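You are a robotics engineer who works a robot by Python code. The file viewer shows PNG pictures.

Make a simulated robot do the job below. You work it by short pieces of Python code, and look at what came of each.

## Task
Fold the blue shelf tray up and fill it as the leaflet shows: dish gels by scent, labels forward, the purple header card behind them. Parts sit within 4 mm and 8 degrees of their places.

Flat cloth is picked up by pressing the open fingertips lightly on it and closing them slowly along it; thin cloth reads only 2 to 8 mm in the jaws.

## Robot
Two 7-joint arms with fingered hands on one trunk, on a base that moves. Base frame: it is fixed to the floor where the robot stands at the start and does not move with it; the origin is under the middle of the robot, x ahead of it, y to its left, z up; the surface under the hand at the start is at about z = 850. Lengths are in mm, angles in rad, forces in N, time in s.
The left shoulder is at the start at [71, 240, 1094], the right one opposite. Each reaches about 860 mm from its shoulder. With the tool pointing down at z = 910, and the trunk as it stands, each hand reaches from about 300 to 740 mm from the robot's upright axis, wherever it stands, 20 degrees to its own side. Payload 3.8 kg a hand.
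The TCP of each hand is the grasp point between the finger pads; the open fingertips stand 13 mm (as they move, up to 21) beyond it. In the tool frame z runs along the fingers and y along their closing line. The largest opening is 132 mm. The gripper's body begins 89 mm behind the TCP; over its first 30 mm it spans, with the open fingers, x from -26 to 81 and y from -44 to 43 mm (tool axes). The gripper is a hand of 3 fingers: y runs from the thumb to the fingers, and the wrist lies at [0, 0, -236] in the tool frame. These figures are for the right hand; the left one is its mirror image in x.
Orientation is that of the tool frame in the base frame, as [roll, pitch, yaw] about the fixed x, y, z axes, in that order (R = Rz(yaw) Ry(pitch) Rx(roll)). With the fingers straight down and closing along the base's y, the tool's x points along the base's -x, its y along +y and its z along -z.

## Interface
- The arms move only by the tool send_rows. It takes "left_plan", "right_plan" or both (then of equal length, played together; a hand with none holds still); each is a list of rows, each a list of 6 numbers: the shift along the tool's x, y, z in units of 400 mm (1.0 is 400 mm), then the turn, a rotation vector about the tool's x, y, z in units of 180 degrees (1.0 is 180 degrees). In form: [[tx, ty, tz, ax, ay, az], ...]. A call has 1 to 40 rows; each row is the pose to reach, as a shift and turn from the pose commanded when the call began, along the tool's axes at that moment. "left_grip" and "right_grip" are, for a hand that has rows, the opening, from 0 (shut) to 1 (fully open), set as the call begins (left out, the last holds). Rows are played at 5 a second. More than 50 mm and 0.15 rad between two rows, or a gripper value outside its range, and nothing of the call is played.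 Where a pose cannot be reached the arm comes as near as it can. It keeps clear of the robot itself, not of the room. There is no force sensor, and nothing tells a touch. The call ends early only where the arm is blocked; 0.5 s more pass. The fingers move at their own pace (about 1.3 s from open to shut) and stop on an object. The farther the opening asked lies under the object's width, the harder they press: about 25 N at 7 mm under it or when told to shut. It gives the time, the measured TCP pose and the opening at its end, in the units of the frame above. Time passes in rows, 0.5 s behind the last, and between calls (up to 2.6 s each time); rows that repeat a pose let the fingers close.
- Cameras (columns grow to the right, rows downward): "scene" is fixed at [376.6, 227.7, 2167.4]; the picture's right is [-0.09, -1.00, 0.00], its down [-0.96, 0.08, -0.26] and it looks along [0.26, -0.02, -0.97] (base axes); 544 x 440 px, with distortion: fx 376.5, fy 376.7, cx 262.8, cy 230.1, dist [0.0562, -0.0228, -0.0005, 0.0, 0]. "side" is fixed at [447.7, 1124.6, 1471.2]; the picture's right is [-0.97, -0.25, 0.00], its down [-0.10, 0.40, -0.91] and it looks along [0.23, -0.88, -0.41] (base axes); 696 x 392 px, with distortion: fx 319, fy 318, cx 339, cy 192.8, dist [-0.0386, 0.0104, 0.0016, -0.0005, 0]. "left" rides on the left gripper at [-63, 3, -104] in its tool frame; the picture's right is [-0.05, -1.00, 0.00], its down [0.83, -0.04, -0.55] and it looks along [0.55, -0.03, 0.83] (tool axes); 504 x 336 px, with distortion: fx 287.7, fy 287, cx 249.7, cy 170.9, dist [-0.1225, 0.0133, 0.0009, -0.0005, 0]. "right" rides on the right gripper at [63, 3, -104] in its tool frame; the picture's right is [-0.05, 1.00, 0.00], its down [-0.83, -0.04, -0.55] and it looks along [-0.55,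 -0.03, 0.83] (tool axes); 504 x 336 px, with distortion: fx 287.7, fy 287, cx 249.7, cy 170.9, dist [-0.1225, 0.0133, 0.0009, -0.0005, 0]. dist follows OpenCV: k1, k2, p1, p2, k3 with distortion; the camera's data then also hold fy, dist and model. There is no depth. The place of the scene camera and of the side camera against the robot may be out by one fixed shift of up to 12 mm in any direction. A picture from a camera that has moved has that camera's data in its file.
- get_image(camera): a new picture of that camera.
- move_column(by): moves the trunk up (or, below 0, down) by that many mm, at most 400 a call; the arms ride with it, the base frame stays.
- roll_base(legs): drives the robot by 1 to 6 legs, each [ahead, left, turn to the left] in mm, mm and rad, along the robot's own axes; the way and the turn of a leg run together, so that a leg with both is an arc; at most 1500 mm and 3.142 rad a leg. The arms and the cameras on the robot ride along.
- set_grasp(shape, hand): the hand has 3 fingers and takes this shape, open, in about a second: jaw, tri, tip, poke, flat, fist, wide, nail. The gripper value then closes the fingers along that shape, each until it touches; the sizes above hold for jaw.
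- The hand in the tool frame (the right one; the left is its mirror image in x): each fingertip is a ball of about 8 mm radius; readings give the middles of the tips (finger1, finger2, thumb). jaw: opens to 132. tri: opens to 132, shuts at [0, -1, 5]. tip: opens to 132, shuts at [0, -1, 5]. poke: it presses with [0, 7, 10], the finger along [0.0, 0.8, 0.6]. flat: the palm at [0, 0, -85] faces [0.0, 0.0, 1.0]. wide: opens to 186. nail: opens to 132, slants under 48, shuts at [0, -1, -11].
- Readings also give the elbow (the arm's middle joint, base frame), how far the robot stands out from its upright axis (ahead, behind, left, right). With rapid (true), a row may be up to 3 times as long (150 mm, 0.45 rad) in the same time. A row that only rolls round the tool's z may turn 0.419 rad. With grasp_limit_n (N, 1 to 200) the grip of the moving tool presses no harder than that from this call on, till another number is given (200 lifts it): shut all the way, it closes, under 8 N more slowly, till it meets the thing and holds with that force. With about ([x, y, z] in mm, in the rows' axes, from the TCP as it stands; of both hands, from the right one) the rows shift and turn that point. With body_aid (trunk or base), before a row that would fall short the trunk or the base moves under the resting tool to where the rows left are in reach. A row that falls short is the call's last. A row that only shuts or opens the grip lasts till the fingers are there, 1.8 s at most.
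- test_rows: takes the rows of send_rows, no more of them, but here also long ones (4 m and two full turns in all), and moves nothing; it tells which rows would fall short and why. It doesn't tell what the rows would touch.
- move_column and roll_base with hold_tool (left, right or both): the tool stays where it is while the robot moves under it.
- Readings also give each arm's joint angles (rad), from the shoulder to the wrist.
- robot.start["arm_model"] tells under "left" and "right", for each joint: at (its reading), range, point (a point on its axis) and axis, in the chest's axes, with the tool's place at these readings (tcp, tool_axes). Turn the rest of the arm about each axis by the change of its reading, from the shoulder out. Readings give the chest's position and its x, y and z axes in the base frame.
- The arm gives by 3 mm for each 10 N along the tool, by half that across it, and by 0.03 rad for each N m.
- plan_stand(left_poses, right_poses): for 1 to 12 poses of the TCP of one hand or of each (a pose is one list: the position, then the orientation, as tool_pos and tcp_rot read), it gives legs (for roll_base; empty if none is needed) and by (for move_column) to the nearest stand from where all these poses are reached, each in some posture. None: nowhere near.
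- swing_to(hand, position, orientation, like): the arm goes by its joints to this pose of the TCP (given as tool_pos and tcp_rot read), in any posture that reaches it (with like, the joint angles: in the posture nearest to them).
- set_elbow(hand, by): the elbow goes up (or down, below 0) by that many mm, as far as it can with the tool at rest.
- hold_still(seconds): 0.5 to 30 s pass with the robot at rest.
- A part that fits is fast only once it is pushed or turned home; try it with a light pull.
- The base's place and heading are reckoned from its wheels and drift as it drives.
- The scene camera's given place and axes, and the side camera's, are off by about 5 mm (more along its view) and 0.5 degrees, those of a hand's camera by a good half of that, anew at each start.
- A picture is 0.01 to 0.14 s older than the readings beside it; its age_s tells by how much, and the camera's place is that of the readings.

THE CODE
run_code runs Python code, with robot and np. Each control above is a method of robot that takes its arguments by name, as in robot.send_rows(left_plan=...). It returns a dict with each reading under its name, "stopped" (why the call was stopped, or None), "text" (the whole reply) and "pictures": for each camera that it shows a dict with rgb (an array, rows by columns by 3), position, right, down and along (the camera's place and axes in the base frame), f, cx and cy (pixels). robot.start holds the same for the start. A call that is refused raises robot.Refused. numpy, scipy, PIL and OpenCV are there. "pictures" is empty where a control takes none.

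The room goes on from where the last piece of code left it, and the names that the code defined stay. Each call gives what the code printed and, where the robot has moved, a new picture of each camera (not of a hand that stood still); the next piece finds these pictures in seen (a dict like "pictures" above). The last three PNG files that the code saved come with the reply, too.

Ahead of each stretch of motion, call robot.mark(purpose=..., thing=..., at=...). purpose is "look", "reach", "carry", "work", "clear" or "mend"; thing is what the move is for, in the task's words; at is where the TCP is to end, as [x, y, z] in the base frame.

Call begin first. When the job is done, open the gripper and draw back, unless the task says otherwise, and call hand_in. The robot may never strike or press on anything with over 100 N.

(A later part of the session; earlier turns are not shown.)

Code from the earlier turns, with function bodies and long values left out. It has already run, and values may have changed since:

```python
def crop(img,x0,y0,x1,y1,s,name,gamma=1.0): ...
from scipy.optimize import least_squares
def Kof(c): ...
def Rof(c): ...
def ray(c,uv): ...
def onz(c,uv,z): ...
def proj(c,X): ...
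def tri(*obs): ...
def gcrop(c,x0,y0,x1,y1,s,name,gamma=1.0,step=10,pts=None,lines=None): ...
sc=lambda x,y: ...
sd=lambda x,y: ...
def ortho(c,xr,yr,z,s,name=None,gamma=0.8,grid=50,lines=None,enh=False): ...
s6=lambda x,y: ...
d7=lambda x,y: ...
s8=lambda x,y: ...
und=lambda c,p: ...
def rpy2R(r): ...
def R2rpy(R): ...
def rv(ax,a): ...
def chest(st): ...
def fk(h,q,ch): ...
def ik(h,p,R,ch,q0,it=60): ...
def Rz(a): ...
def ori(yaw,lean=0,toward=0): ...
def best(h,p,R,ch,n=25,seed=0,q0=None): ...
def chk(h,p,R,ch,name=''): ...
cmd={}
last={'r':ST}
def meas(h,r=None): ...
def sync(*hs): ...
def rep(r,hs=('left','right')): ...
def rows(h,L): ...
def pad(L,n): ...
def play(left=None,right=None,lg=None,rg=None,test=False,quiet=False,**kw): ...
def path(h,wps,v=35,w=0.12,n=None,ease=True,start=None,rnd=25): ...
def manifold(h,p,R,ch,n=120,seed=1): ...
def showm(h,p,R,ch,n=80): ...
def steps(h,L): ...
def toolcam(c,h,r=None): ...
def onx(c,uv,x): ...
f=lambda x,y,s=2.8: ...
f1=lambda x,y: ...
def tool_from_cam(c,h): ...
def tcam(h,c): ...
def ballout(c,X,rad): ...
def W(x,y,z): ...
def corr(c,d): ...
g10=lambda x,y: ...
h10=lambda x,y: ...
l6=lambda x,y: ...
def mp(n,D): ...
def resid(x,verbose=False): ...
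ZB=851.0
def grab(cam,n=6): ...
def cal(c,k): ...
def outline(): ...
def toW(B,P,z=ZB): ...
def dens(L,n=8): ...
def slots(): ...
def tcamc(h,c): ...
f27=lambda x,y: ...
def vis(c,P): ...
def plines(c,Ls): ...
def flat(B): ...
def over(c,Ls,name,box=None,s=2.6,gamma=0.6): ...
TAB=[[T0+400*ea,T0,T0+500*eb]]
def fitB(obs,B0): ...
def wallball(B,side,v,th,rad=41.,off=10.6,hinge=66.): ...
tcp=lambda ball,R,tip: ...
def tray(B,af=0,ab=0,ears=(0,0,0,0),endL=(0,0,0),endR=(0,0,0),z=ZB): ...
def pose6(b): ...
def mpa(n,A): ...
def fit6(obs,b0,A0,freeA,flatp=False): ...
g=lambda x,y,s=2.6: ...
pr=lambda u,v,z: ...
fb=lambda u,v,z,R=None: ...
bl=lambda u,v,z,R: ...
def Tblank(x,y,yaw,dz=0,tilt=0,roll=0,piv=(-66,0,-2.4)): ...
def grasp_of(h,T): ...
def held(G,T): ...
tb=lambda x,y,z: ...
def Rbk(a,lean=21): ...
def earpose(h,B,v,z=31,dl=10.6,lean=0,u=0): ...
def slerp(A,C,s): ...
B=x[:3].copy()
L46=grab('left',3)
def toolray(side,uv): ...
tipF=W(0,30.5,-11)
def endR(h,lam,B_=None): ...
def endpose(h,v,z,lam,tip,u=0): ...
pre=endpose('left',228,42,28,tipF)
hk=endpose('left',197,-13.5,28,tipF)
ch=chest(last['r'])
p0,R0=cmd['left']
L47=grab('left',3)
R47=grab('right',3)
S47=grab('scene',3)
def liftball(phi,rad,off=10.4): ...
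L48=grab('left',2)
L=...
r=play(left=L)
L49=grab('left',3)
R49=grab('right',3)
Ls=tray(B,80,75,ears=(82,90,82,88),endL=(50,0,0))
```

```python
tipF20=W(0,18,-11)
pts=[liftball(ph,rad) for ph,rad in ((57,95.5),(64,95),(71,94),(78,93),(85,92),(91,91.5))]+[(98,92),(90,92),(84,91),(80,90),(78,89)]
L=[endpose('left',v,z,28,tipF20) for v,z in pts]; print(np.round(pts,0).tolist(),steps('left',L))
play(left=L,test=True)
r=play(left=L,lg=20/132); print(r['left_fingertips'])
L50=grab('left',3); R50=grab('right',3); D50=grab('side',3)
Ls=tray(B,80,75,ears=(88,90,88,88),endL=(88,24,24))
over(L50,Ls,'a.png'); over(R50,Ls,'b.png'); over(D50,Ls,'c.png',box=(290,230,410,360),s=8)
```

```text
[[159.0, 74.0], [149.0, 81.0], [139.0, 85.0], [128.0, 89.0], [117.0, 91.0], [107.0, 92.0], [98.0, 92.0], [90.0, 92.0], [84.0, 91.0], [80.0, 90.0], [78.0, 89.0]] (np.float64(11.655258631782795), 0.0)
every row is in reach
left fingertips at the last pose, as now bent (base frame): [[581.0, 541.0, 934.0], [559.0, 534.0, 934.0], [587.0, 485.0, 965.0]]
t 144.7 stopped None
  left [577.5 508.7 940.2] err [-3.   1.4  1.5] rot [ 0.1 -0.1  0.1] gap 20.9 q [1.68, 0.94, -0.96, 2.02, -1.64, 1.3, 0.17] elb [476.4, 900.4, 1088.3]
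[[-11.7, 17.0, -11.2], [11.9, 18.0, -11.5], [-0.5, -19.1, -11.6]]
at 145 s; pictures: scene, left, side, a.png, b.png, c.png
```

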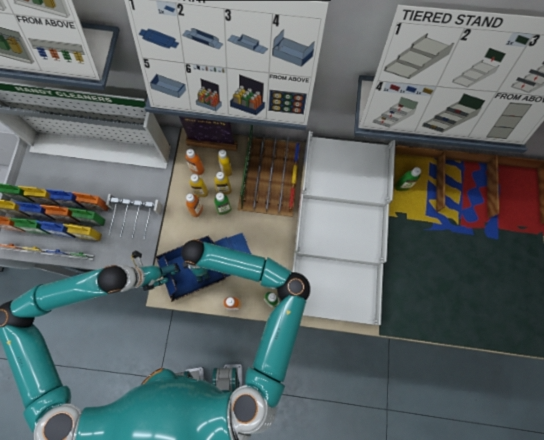

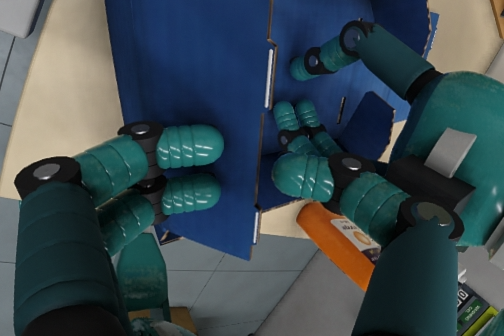

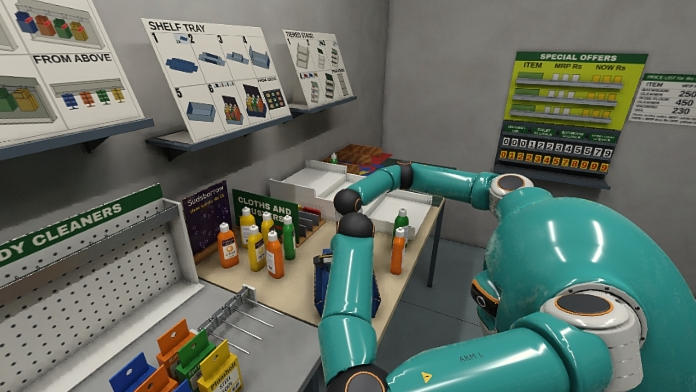

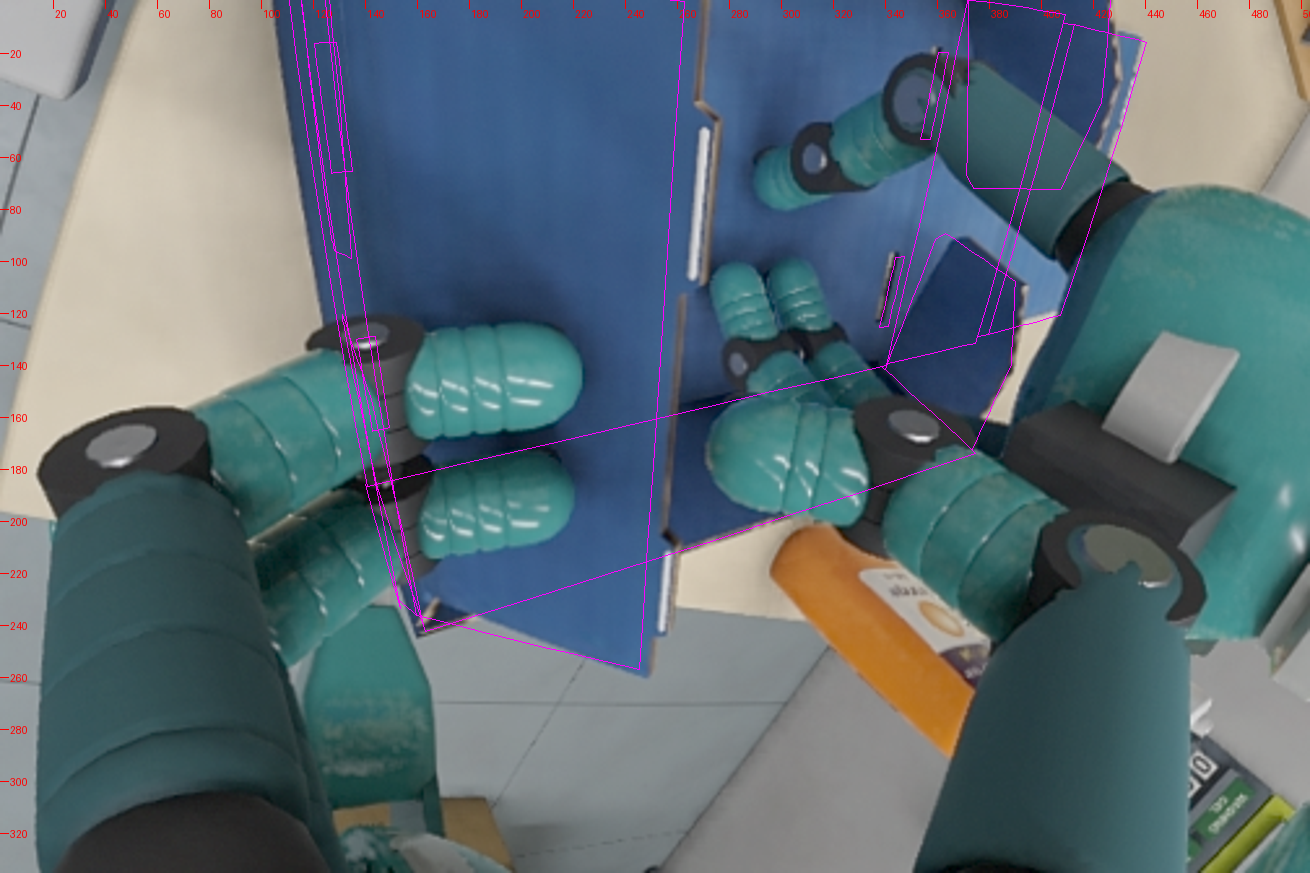

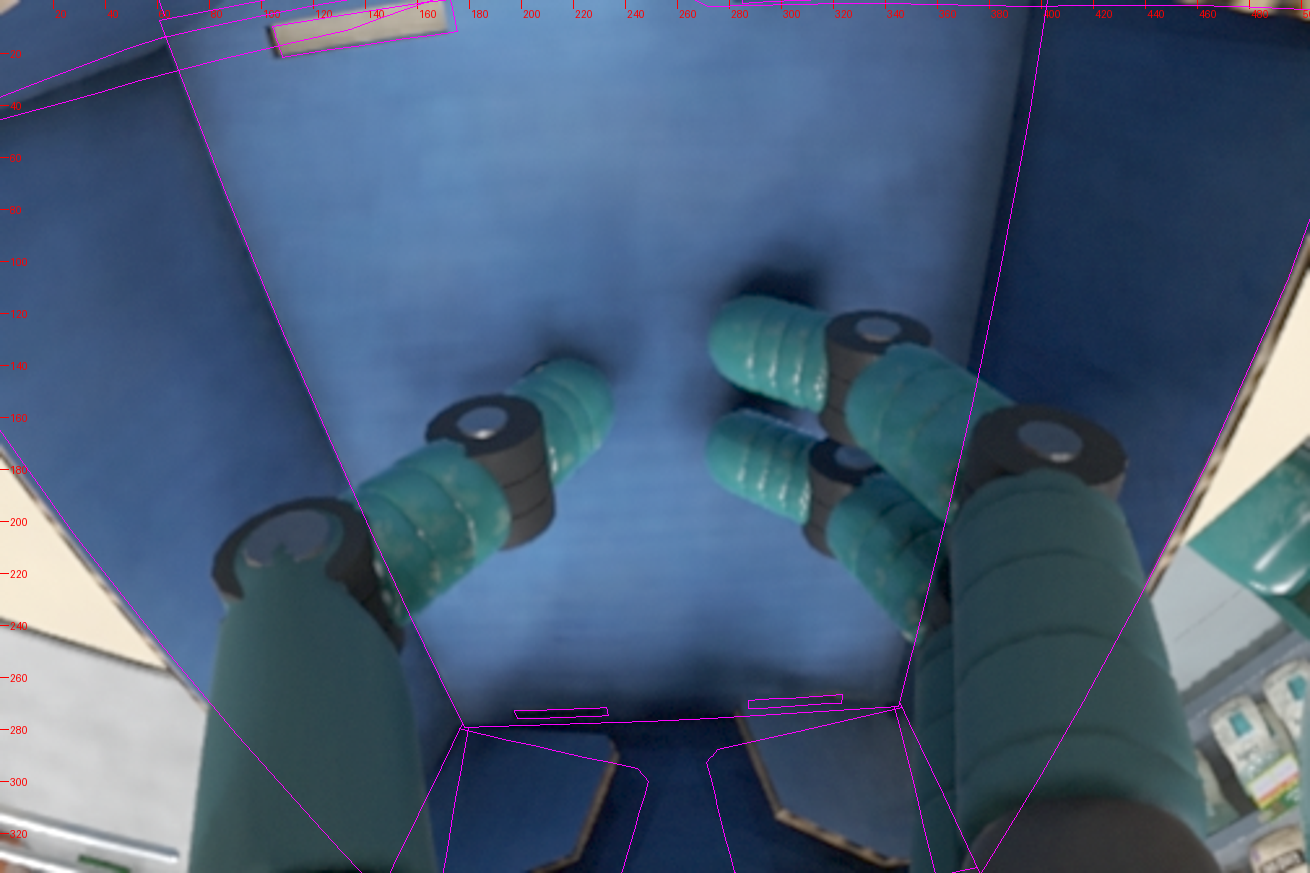

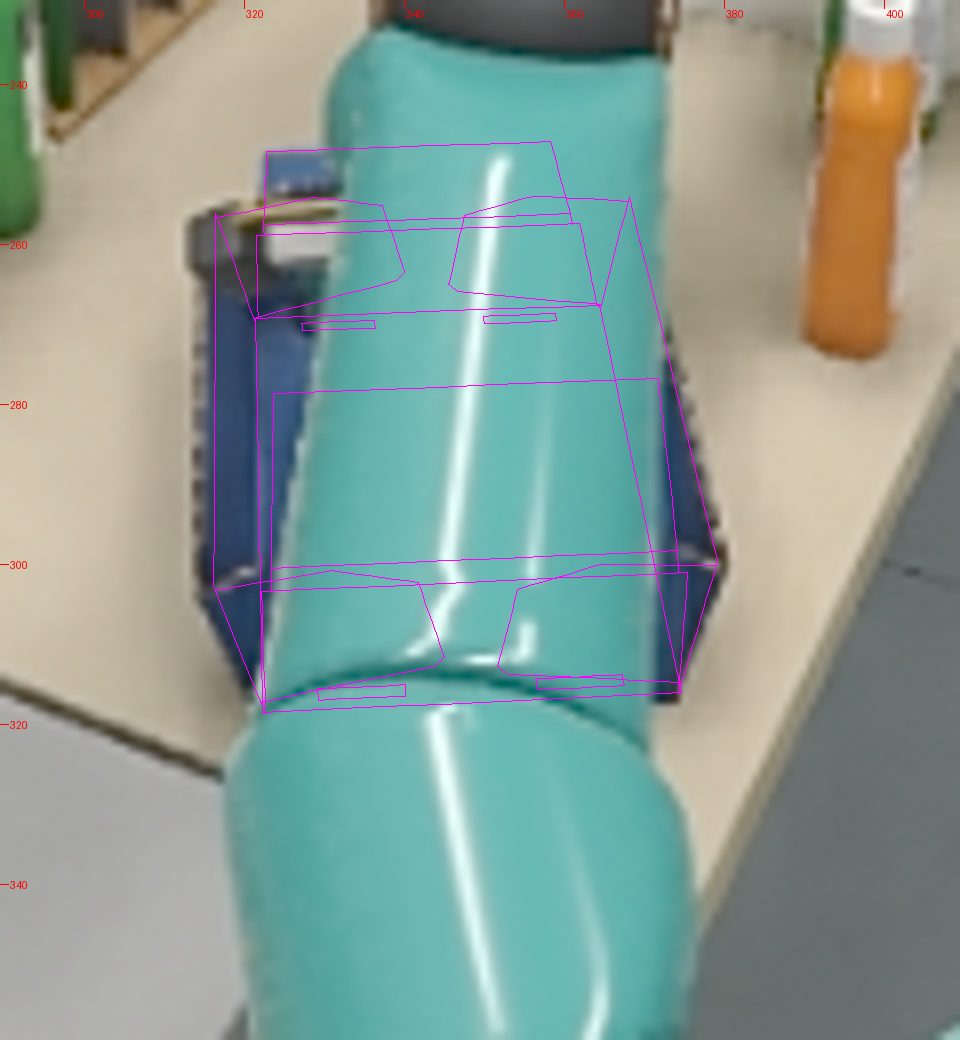

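```python
robot.mark(purpose='work',thing='left inner flap of the blue shelf tray',at=[float(x) for x in endpose('left',109,14,0,tipF20)[0]])
L=[endpose('left',v,z,lam,tipF20) for v,z,lam in ((75,85,27),(72.5,80,26),(71,75.5,25),(71,73,24))]
r=play(left=L); print(r['left_fingertips'])
L51=grab('left',3); R51=grab('right',3)
Ls=tray(B,80,75,ears=(92,90,92,88),endL=(91,41,38))
over(L51,Ls,'a.png'); over(R51,Ls,'b.png')
```

```text
t 146.0 stopped None
  left [580.3 499.1 923.6] err [-2.3 -1.6  2.3] rot [ 0.  -0.3  0. ] gap 18.7 q [1.71, 0.88, -1.01, 1.96, -1.66, 1.35, 0.18] elb [483.0, 874.9, 1083.5]
[[-11.7, 17.0, -11.2], [12.2, 16.2, -12.4], [-0.5, -19.1, -11.6]]
at 146 s; pictures: scene, left, side, a.png, b.png
```

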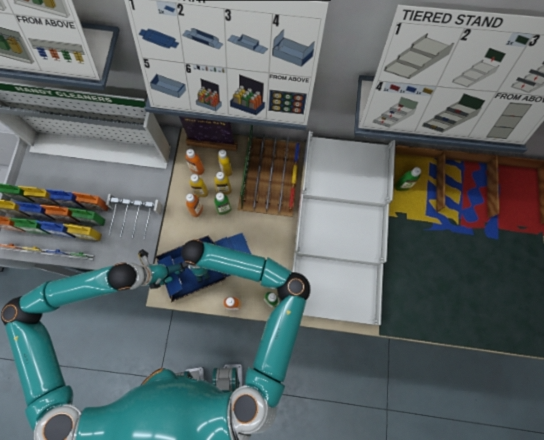

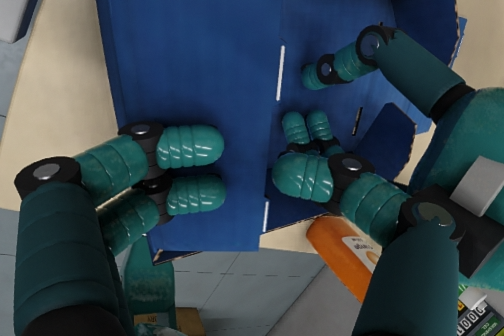

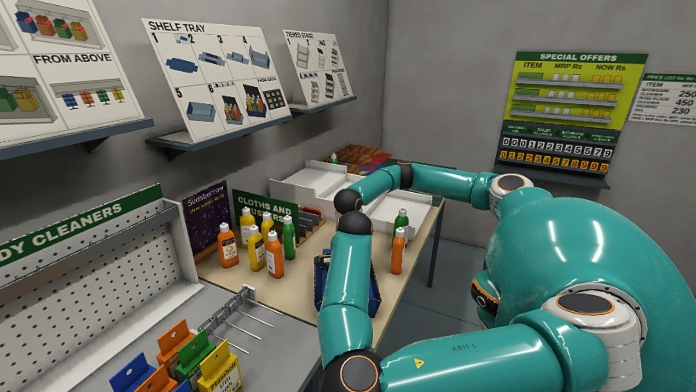

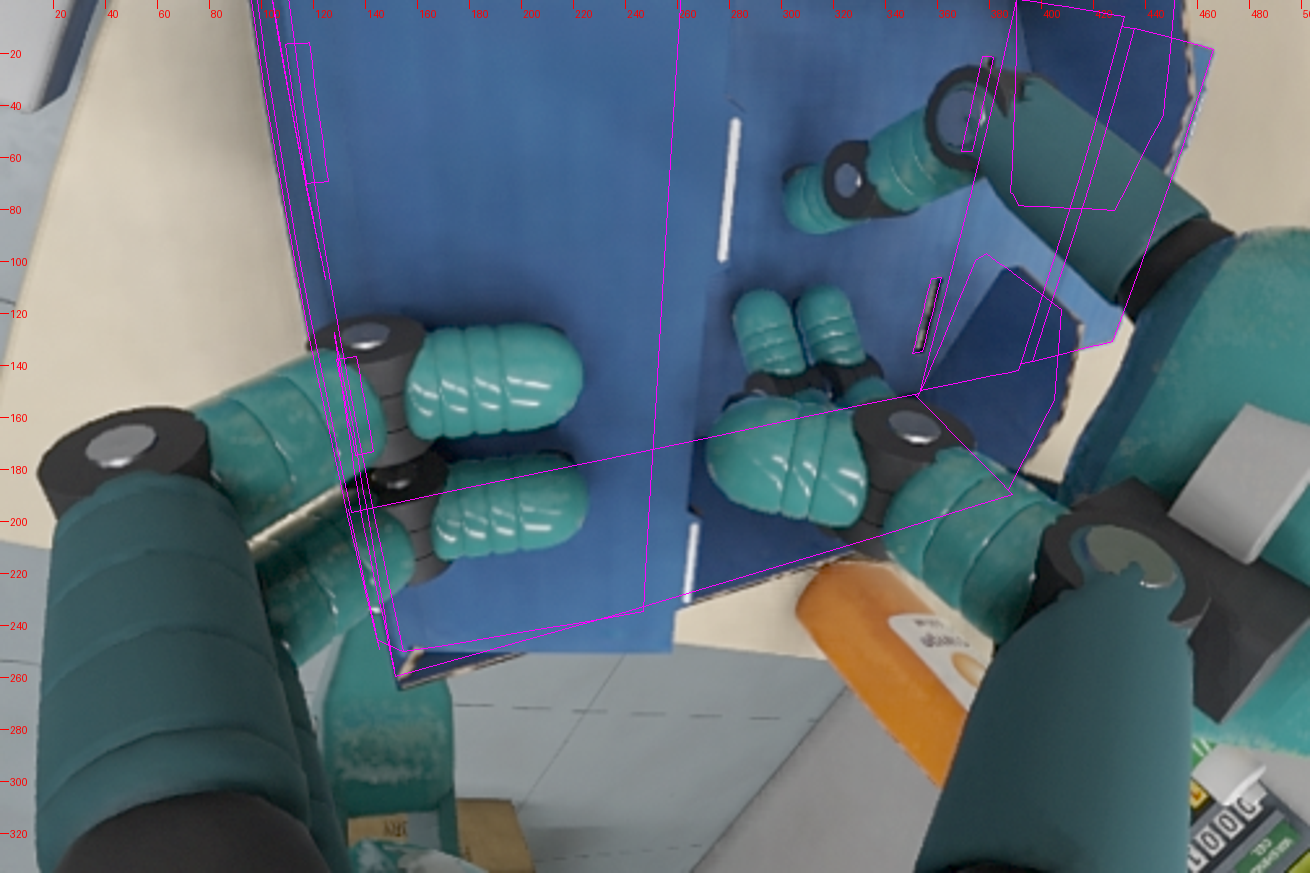

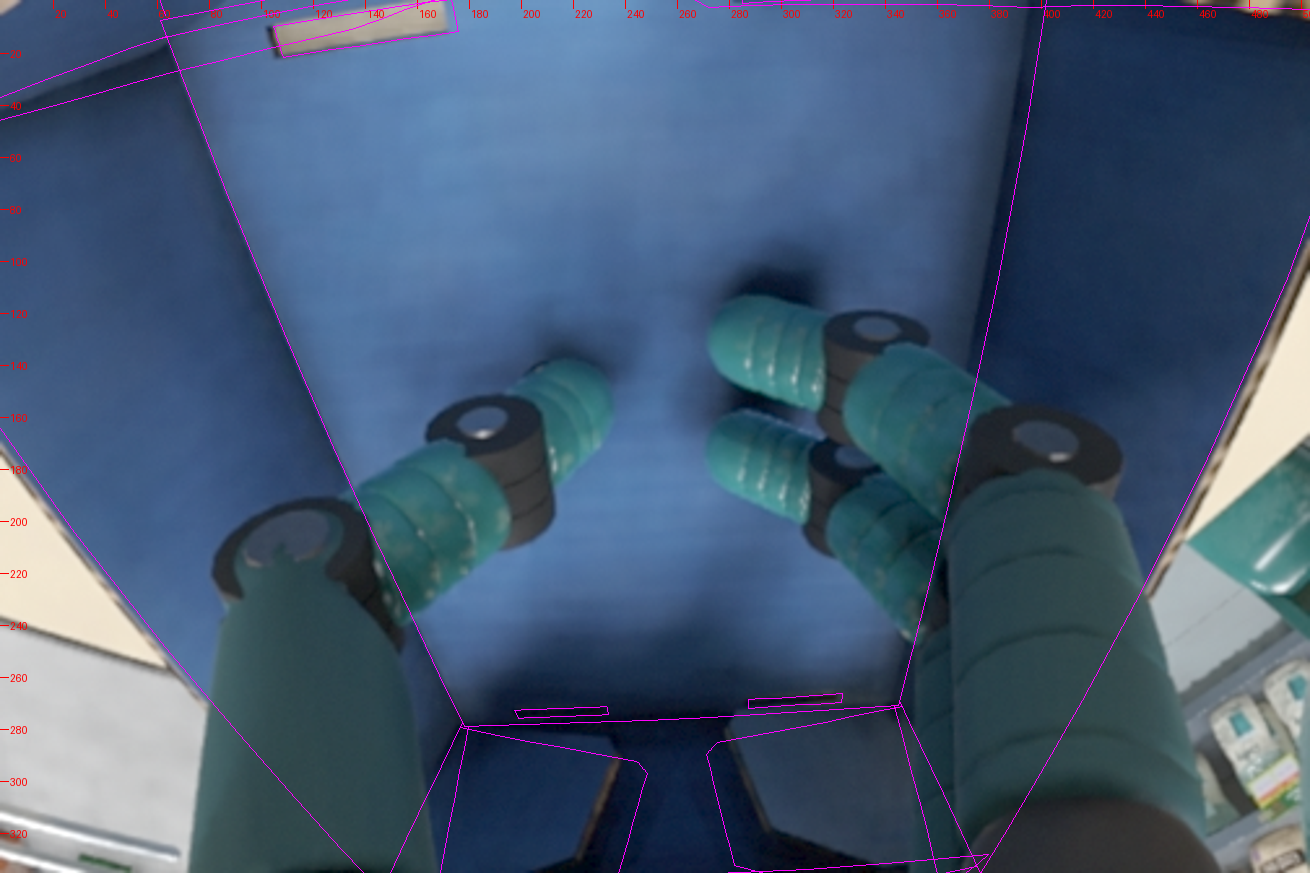

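```python
gcrop(L51,130,220,230,280,12,'a.png',0.45,step=10)
gcrop(R51,160,250,380,336,6,'b.png',0.35,step=20)
def strip_pts(a,s=1,off=0):
    p=W(0,s*98.5,0); t=0; out=[p]; dirs=[]
    for an,l in zip(a,(52,7,51.7)):
        t+=np.radians(an); d=W(0,s*np.cos(t),np.sin(t)); p=p+l*d; out.append(p); dirs.append((d,W(0,s*np.sin(t),-np.cos(t))))
    return out,dirs
def earpt(side,s,a,e,p,q):
    t=np.radians(a); d=W(side*np.cos(t),0,np.sin(t)); nrm=W(-side*np.sin(t),0,np.cos(t)); e=np.radians(e)
    return W(side*66,s*95.6,0)+p*d+q*(s*W(0,1,0)*np.cos(e)+nrm*np.sin(e))
def res(x):
    P,D=strip_pts((x[0],x[1]/2,x[1]/2)); d,n=D[2]
    e=[proj(L51,toW(B,P[3]+2.4*n+W(-60,0,0)))-g(672,652), proj(L51,toW(B,P[3]+1.5*d+2.4*n+W(23.5,0,0)))-g(736,119), proj(L51,toW(B,P[3]+1.5*d+2.4*n+W(-45.7,0,0)))-g(689,602)]
    return np.concatenate(e)
print(TAB)
def res(x):
    P,D=strip_pts((x[0],x[1]/2,x[1]/2)); d,n=D[2]
    e=[proj(L51,toW(B,P[3]+2.4*n+W(-60,0,0)))-g(672,652), proj(L51,toW(B,P[3]+1.5*d+2.4*n+W(45.7,0,0)))-g(736,119),proj(L51,toW(B,P[3]+1.5*d+2.4*n+W(23.5,0,0)))-g(722,261), proj(L51,toW(B,P[3]+1.5*d+2.4*n+W(-45.7,0,0)))-g(689,602), proj(L51,toW(B,P[3]+1.5*d+2.4*n+W(-23.5,0,0)))-g(694,524)]
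    return np.concatenate(e)
s=least_squares(res,[95,70]); print(s.x,np.round(s.fun,1))
for side,pts in ((-1,{(4,60):(735,712),(36,60):(770,828)}),(1,{(4,60):(612,738),(36,60):(580,858)})):
    s=least_squares(lambda x:np.concatenate([proj(R51,toW(B,earpt(side,1,x[0],x[1],*k)))-g(*v) for k,v in pts.items()]),[80,100]); print(side,s.x,np.round(s.fun,1))
```

```text
[[array([884.8, 536.3, 848.4]), array([493.3, 618.1, 848.4]), array([391.1, 128.7, 848.4])]]
[97.4 59.5] [ 0.5  0.5  0.5 -3.4 -0.2  2.6 -1.3  1.2  0.5 -2.4]
-1 [ 77. 117.] [-1.6 -0.5  0.9  0.1]
1 [ 73.  113.1] [ 2.8 -0.3 -1.6 -0.5]
at 146 s; pictures: a.png, b.png
```

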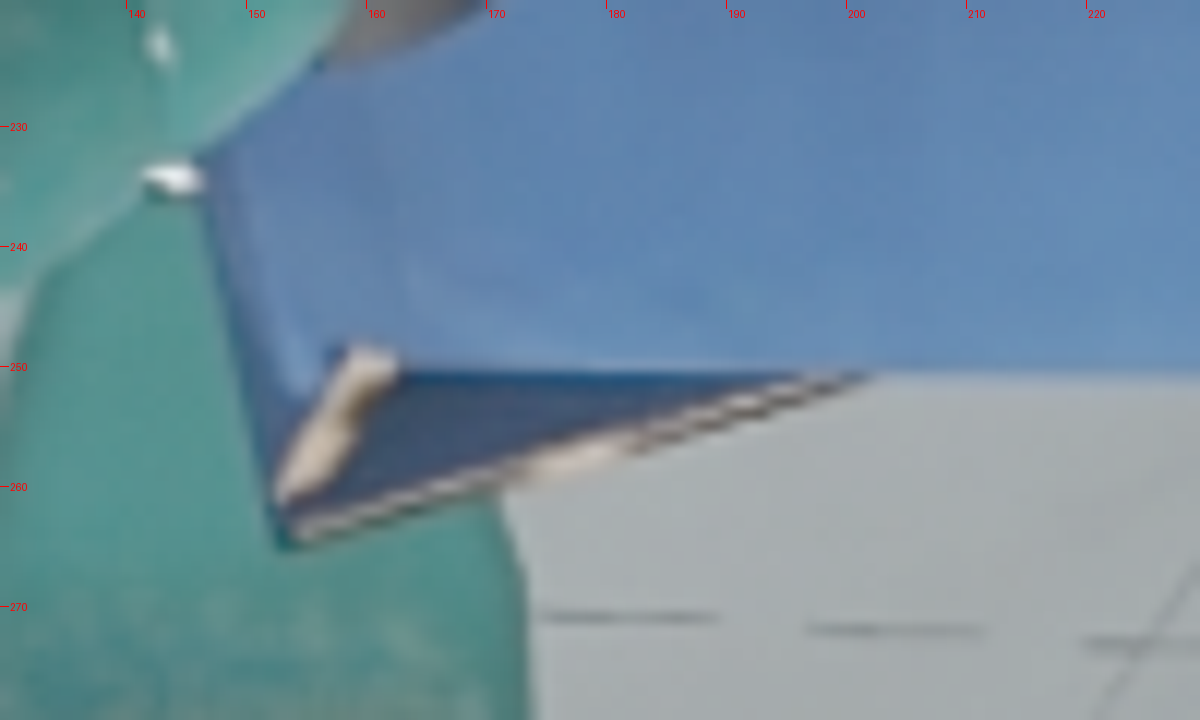

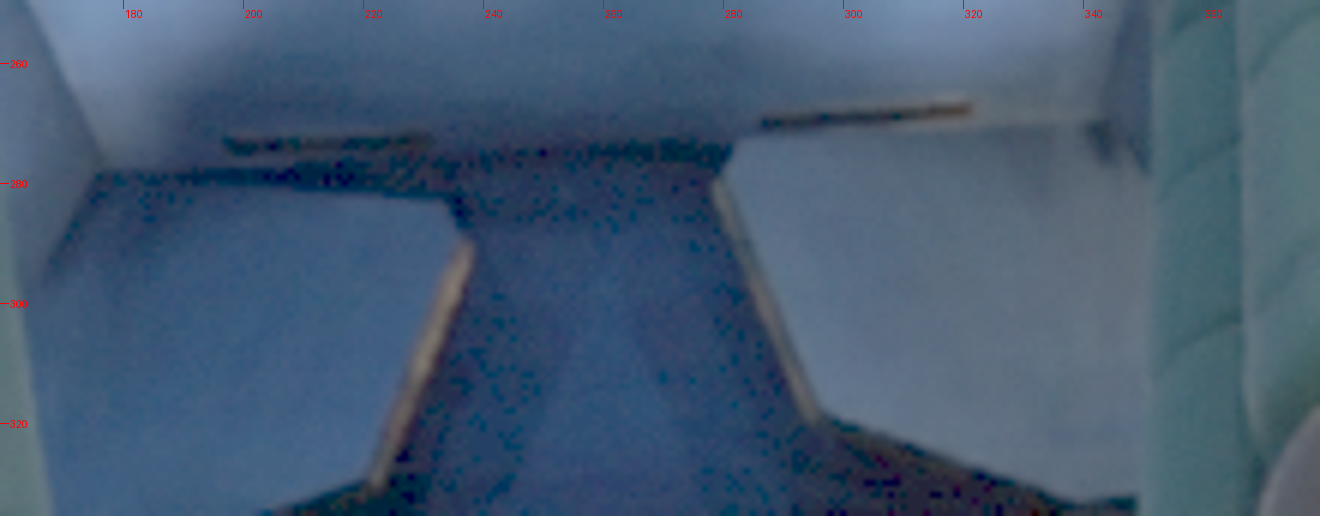

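```python
tipT5=W(0,-11,-11.6)
L=[endpose('left',v,z,lam,tipT5) for v,z,lam in ((47,83,24),(52,80,21),(58,77,17),(64,74.5,13),(69,73,10),(72,72,8))]
print((cmd['left'][0]+cmd['left'][1]@tipT5-W(B[0],B[1],ZB))@Rz(B[2]),steps('left',L))
r=play(left=L,lg=5/132); print(r['left_fingertips'])
L52=grab('left',3); R52=grab('right',3)
Ls=tray(B,77,73,ears=(92,90,92,88),endL=(88,39,38))
over(L52,Ls,'a.png'); over(R52,Ls,'b.png',gamma=0.45)
```

```text
[-0.  44.8 85.3] (np.float64(7.460376168298919), 0.06981317007977325)
t 147.7 stopped None
  left [572.4 530.1 912.7] err [-0.7 -0.4  2.7] rot [ 0.1  0.  -0.2] gap 4.8 q [1.81, 0.81, -1.1, 1.86, -1.57, 1.57, 0.17] elb [496.0, 847.8, 1103.1]
[[-12.1, 10.3, -11.0], [11.9, 10.4, -10.8], [-0.7, -12.6, -12.0]]
at 148 s; pictures: scene, left, side, a.png, b.png
```

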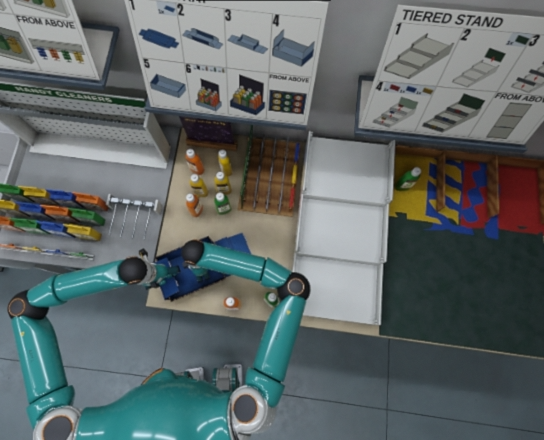

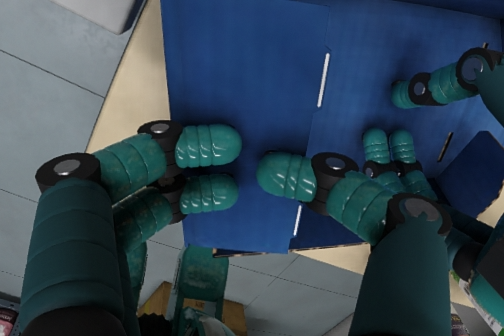

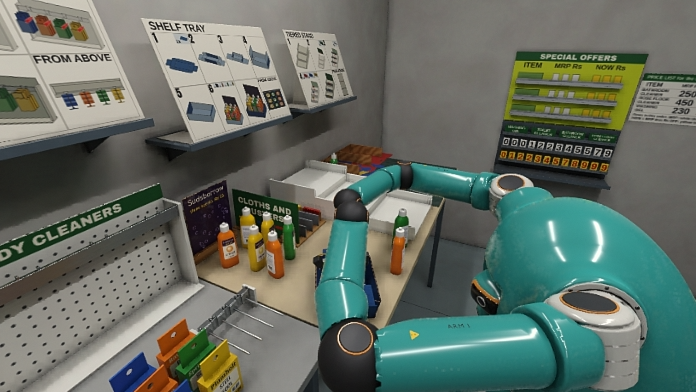

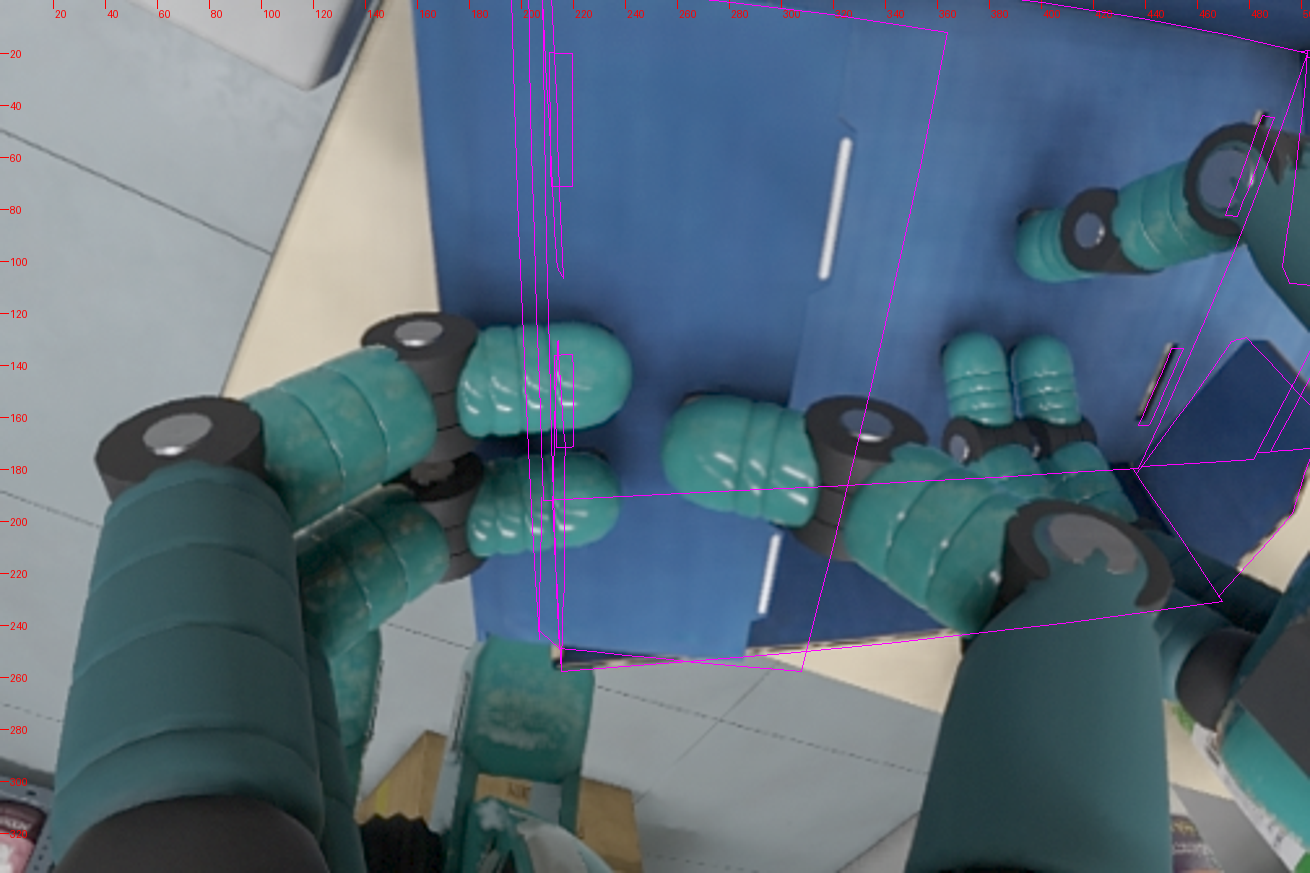

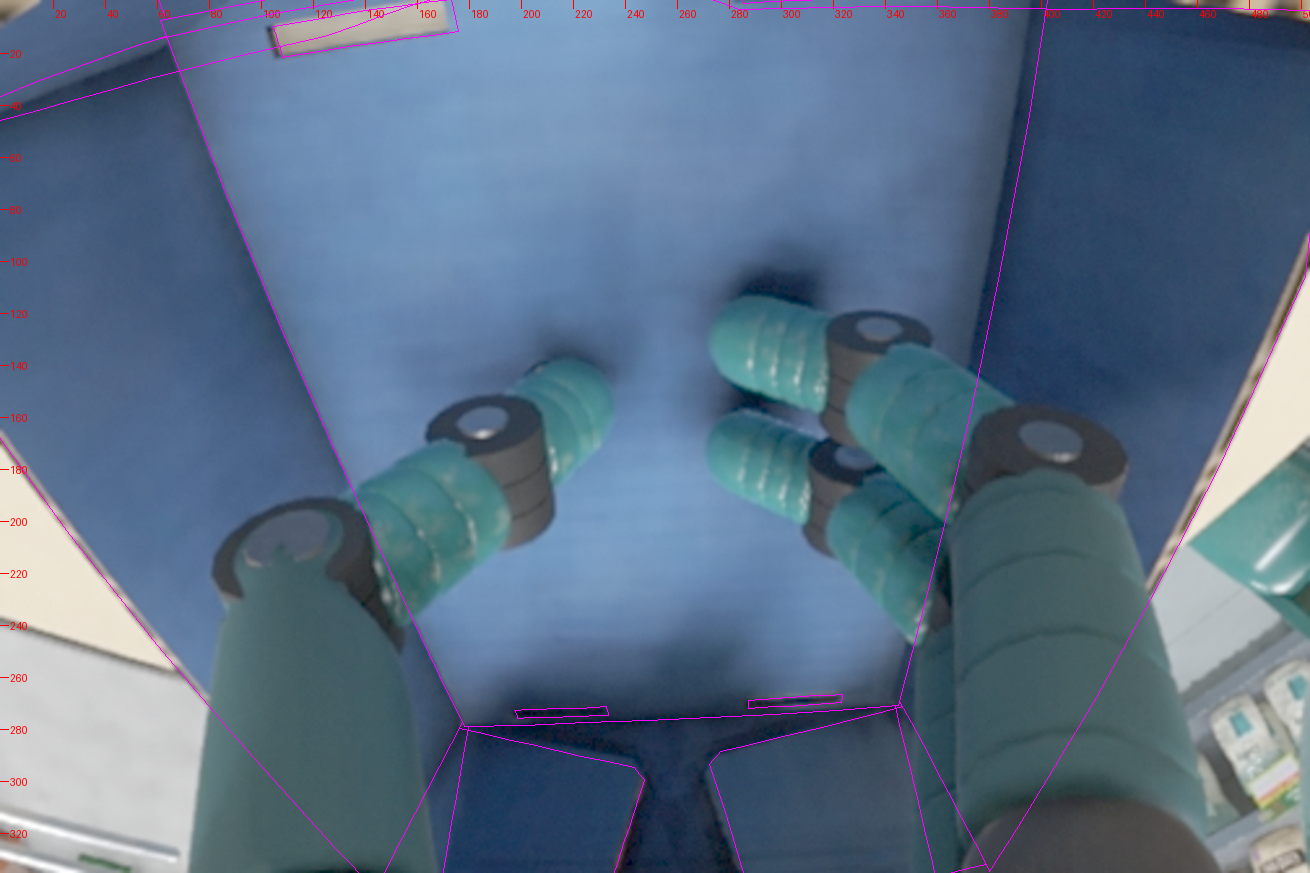

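```python
def fitstrip(obs,x0,s=1,c2free=False):
    def res(x):
        P,D=strip_pts((x[0],x[1]/2+(x[2] if c2free else 0),x[1]/2-(x[2] if c2free else 0)),s); d,n=D[2]; e=[]
        for c,o in obs:
            for k,uv in o.items():
                kind,u=k
                q={'tip':P[3]+2.4*n,'tab':P[3]+1.5*d+2.4*n,'c2':P[1]+2.4*D[0][1],'c3':P[2]+2.4*n}[kind]+W(u,0,0)
                e.append(proj(c,toW(B,q))-np.array(uv))
        return np.concatenate(e)
    s_=least_squares(res,list(x0)+([0] if c2free else [])); x=s_.x
    P,D=strip_pts((x[0],x[1]/2,x[1]/2),s); print('angles',np.round(x,1),'res',np.round(s_.fun,1)); print('c2',P[1],'c3',P[2],'tip',P[3],'elev',180-x[0]-x[1]); return x,P,D
def tipsB(h,r=None):
    r=r or last['r']; p,R=meas(h,r); return (np.array([p+R@np.array(t) for t in r[h+'_fingertips']])-W(B[0],B[1],ZB))@Rz(B[2])
x,P,D=fitstrip([(L52,{('tip',-60):g(744,657),('tab',45):g(846,139),('tab',24):g(824,279),('tab',-24):g(776,535),('tab',-45):g(762,612),('c2',-66):g(476,642)})],[70,95])
T_=tipsB('left'); print(T_); print('rho',(T_-P[2])@D[2][0],'off',(T_-P[2])@D[2][1])
gcrop(L52,170,220,310,270,9,'a.png',0.5,step=10)
```

```text
angles [75.3 95.7] res [ 0.4  1.1 -0.1  0.2 -0.8  1.7  0.4 -1.7 -0.1 -0.5  0.6 -1.5]
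c2 [  0.  111.7  50.3] c3 [  0.  107.9  56.2] tip [ 0.  56.8 64.2] elev 8.97349664049058
[[ 11.4  92.8  71.2]
 [-12.6  93.   71. ]
 [ -0.1  70.3  75.3]]
rho [17.2 17.  40.1] off [12.5 12.3 13.1]
at 148 s; pictures: a.png
```

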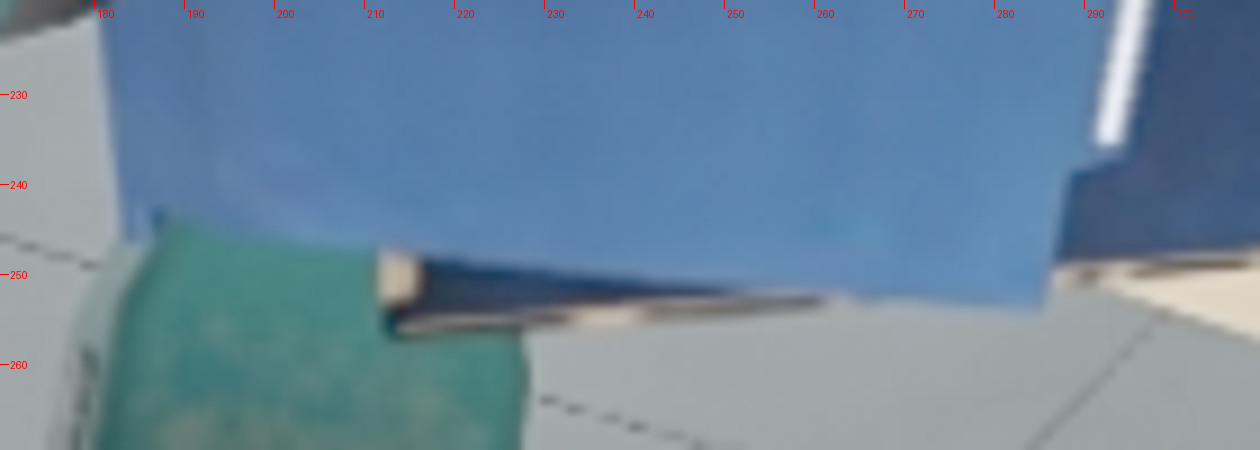

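```python
tT=lambda gap: W(0,-(8.5+gap/2),-11.6)
r=play(left=[endpose('left',72.5,71.5,5,tT(23))],lg=23/132,quiet=True); print(tipsB('left'))
L=[endpose('left',v,z,lam,tT(41)) for v,z,lam in ((73,71,5),(73,70,8),(72,68,13),(70,65,18),(66,61,20),(61,57,19),(57,53,17))]
print(steps('left',L))
r=play(left=L,lg=41/132); print(tipsB('left'))
L53=grab('left',3); R53=grab('right',3)
Ls=tray(B,80,77,ears=(92,90,92,88),endL=(82,56,56))
over(L53,Ls,'a.png'); over(R53,Ls,'b.png',gamma=0.45)
```

```text
[[ 11.7 111.9  69.5]
 [-13.1 110.7  68.9]
 [  0.3  66.6  72.8]]
(np.float64(9.55249464629814), 0.08726646259971652)
t 150.6 stopped None
  left [572.9 528.5 892.3] err [-0.2 -2.   7.9] rot [-0.8 -0.5 -0.2] gap 41.1 q [1.69, 0.9, -1.07, 1.98, -1.67, 1.38, 0.16] elb [479.7, 885.5, 1080.6]
[[ 11.6 109.1  42.3]
 [-12.7 108.6  42.2]
 [ -0.7  55.9  62.3]]
at 151 s; pictures: scene, left, side, a.png, b.png
```

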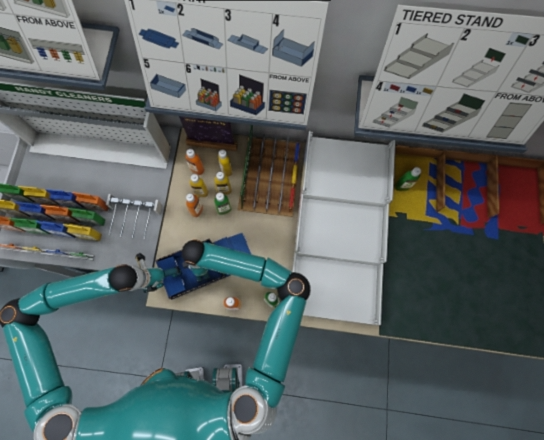

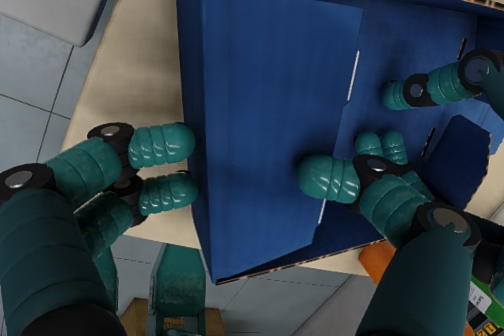

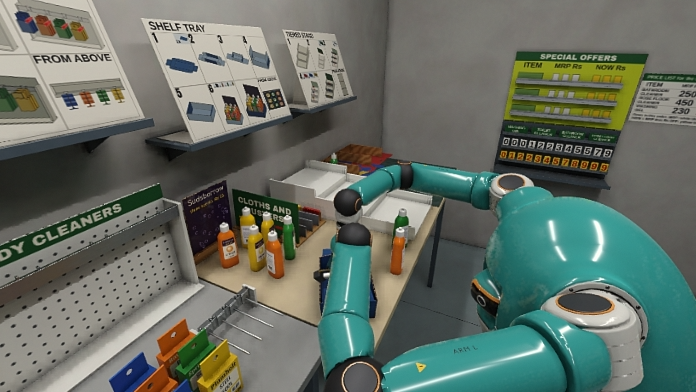

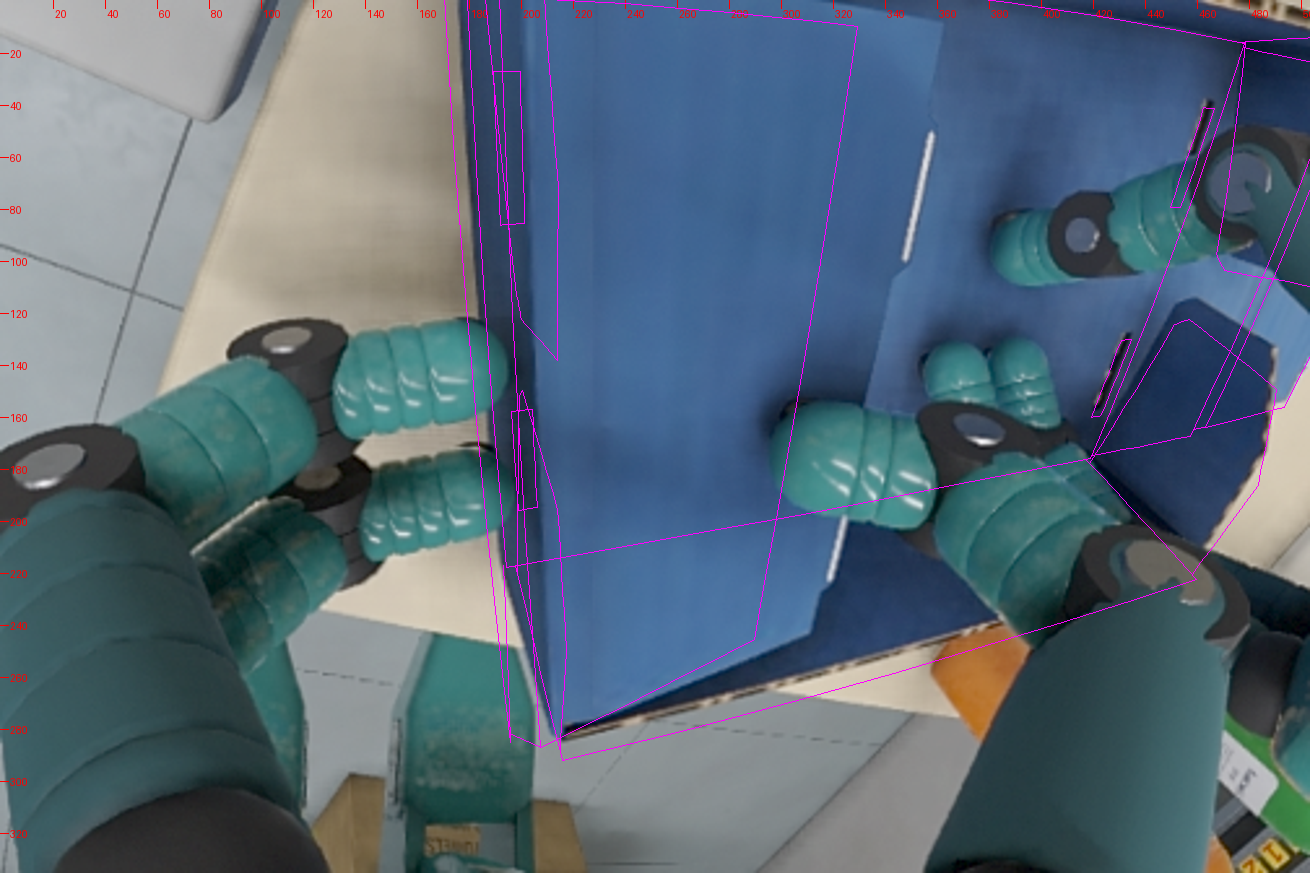

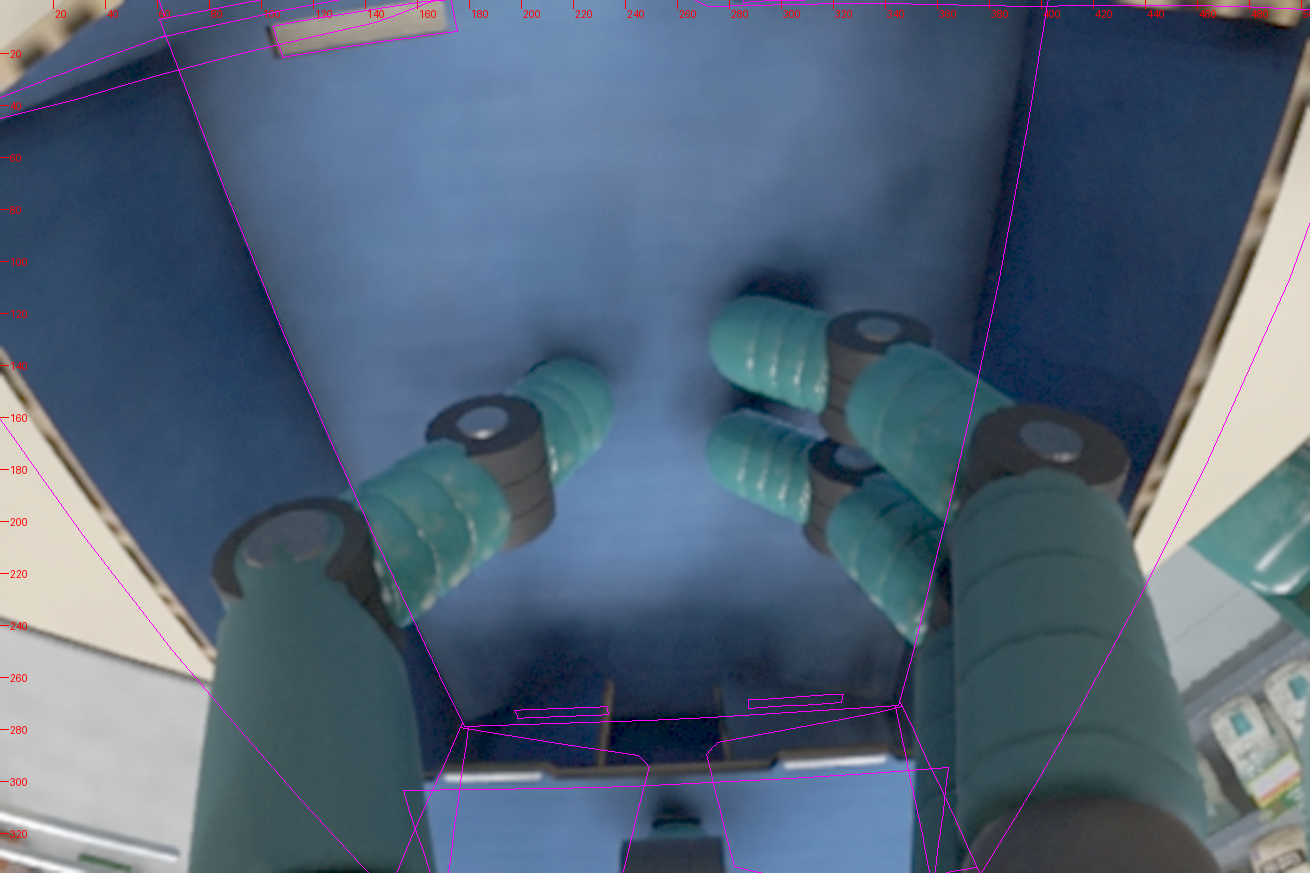

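```python
x,P,D=fitstrip([(L53,{('tip',-60):g(812,633),('tip',60):g(943,22),('tab',45):g(931,133),('tab',24):g(905,262),('tab',-45):g(831,581)}),(R53,{('tab',24):g(541,775),('tab',-24):g(786,763),('tab',-45):g(886,758)})],[88,95],c2free=True)
T_=tipsB('left'); print('rho',(T_-P[2])@D[2][0],'off',(T_-P[2])@D[2][1])
for side,pts in ((-1,{(4,60):(718,686)}),(1,{(4,60):(611,683)})):
    s=least_squares(lambda x:np.concatenate([proj(R53,toW(B,earpt(side,1,x[0],x[1],*k)))-g(*v) for k,v in pts.items()]),[85,110]); print(side,s.x,np.round(s.fun,1))
gcrop(R53,160,240,380,336,6,'b.png',0.35,step=20)
gcrop(L53,190,240,300,300,11,'a.png',0.5,step=10)
Ls=tray(B,87,87,ears=(115,90,115,88),endL=(x[0],x[1]/2+x[2],x[1]/2-x[2]))
over(L53,Ls,'c.png')
```

```text
angles [101.5  78.5 140.8] res [-0.8  1.2  0.3  4.9 -0.   3.4 -0.9  4.6 -1.   1.9  2.7 -1.9  0.2 -1.2  2.2 -2. ]
c2 [ 0.  88.2 51. ] c3 [ 0.  82.8 55.4] tip [ 0.  31.1 55.4] elev 0.0511073666492905
rho [-26.4 -25.9  26.9] off [-13.1 -13.1   6.9]
-1 [ 86.6 115.2] [0. 0.]
1 [ 84.5 122.3] [-0. -0.]
at 151 s; pictures: b.png, a.png, c.png
```

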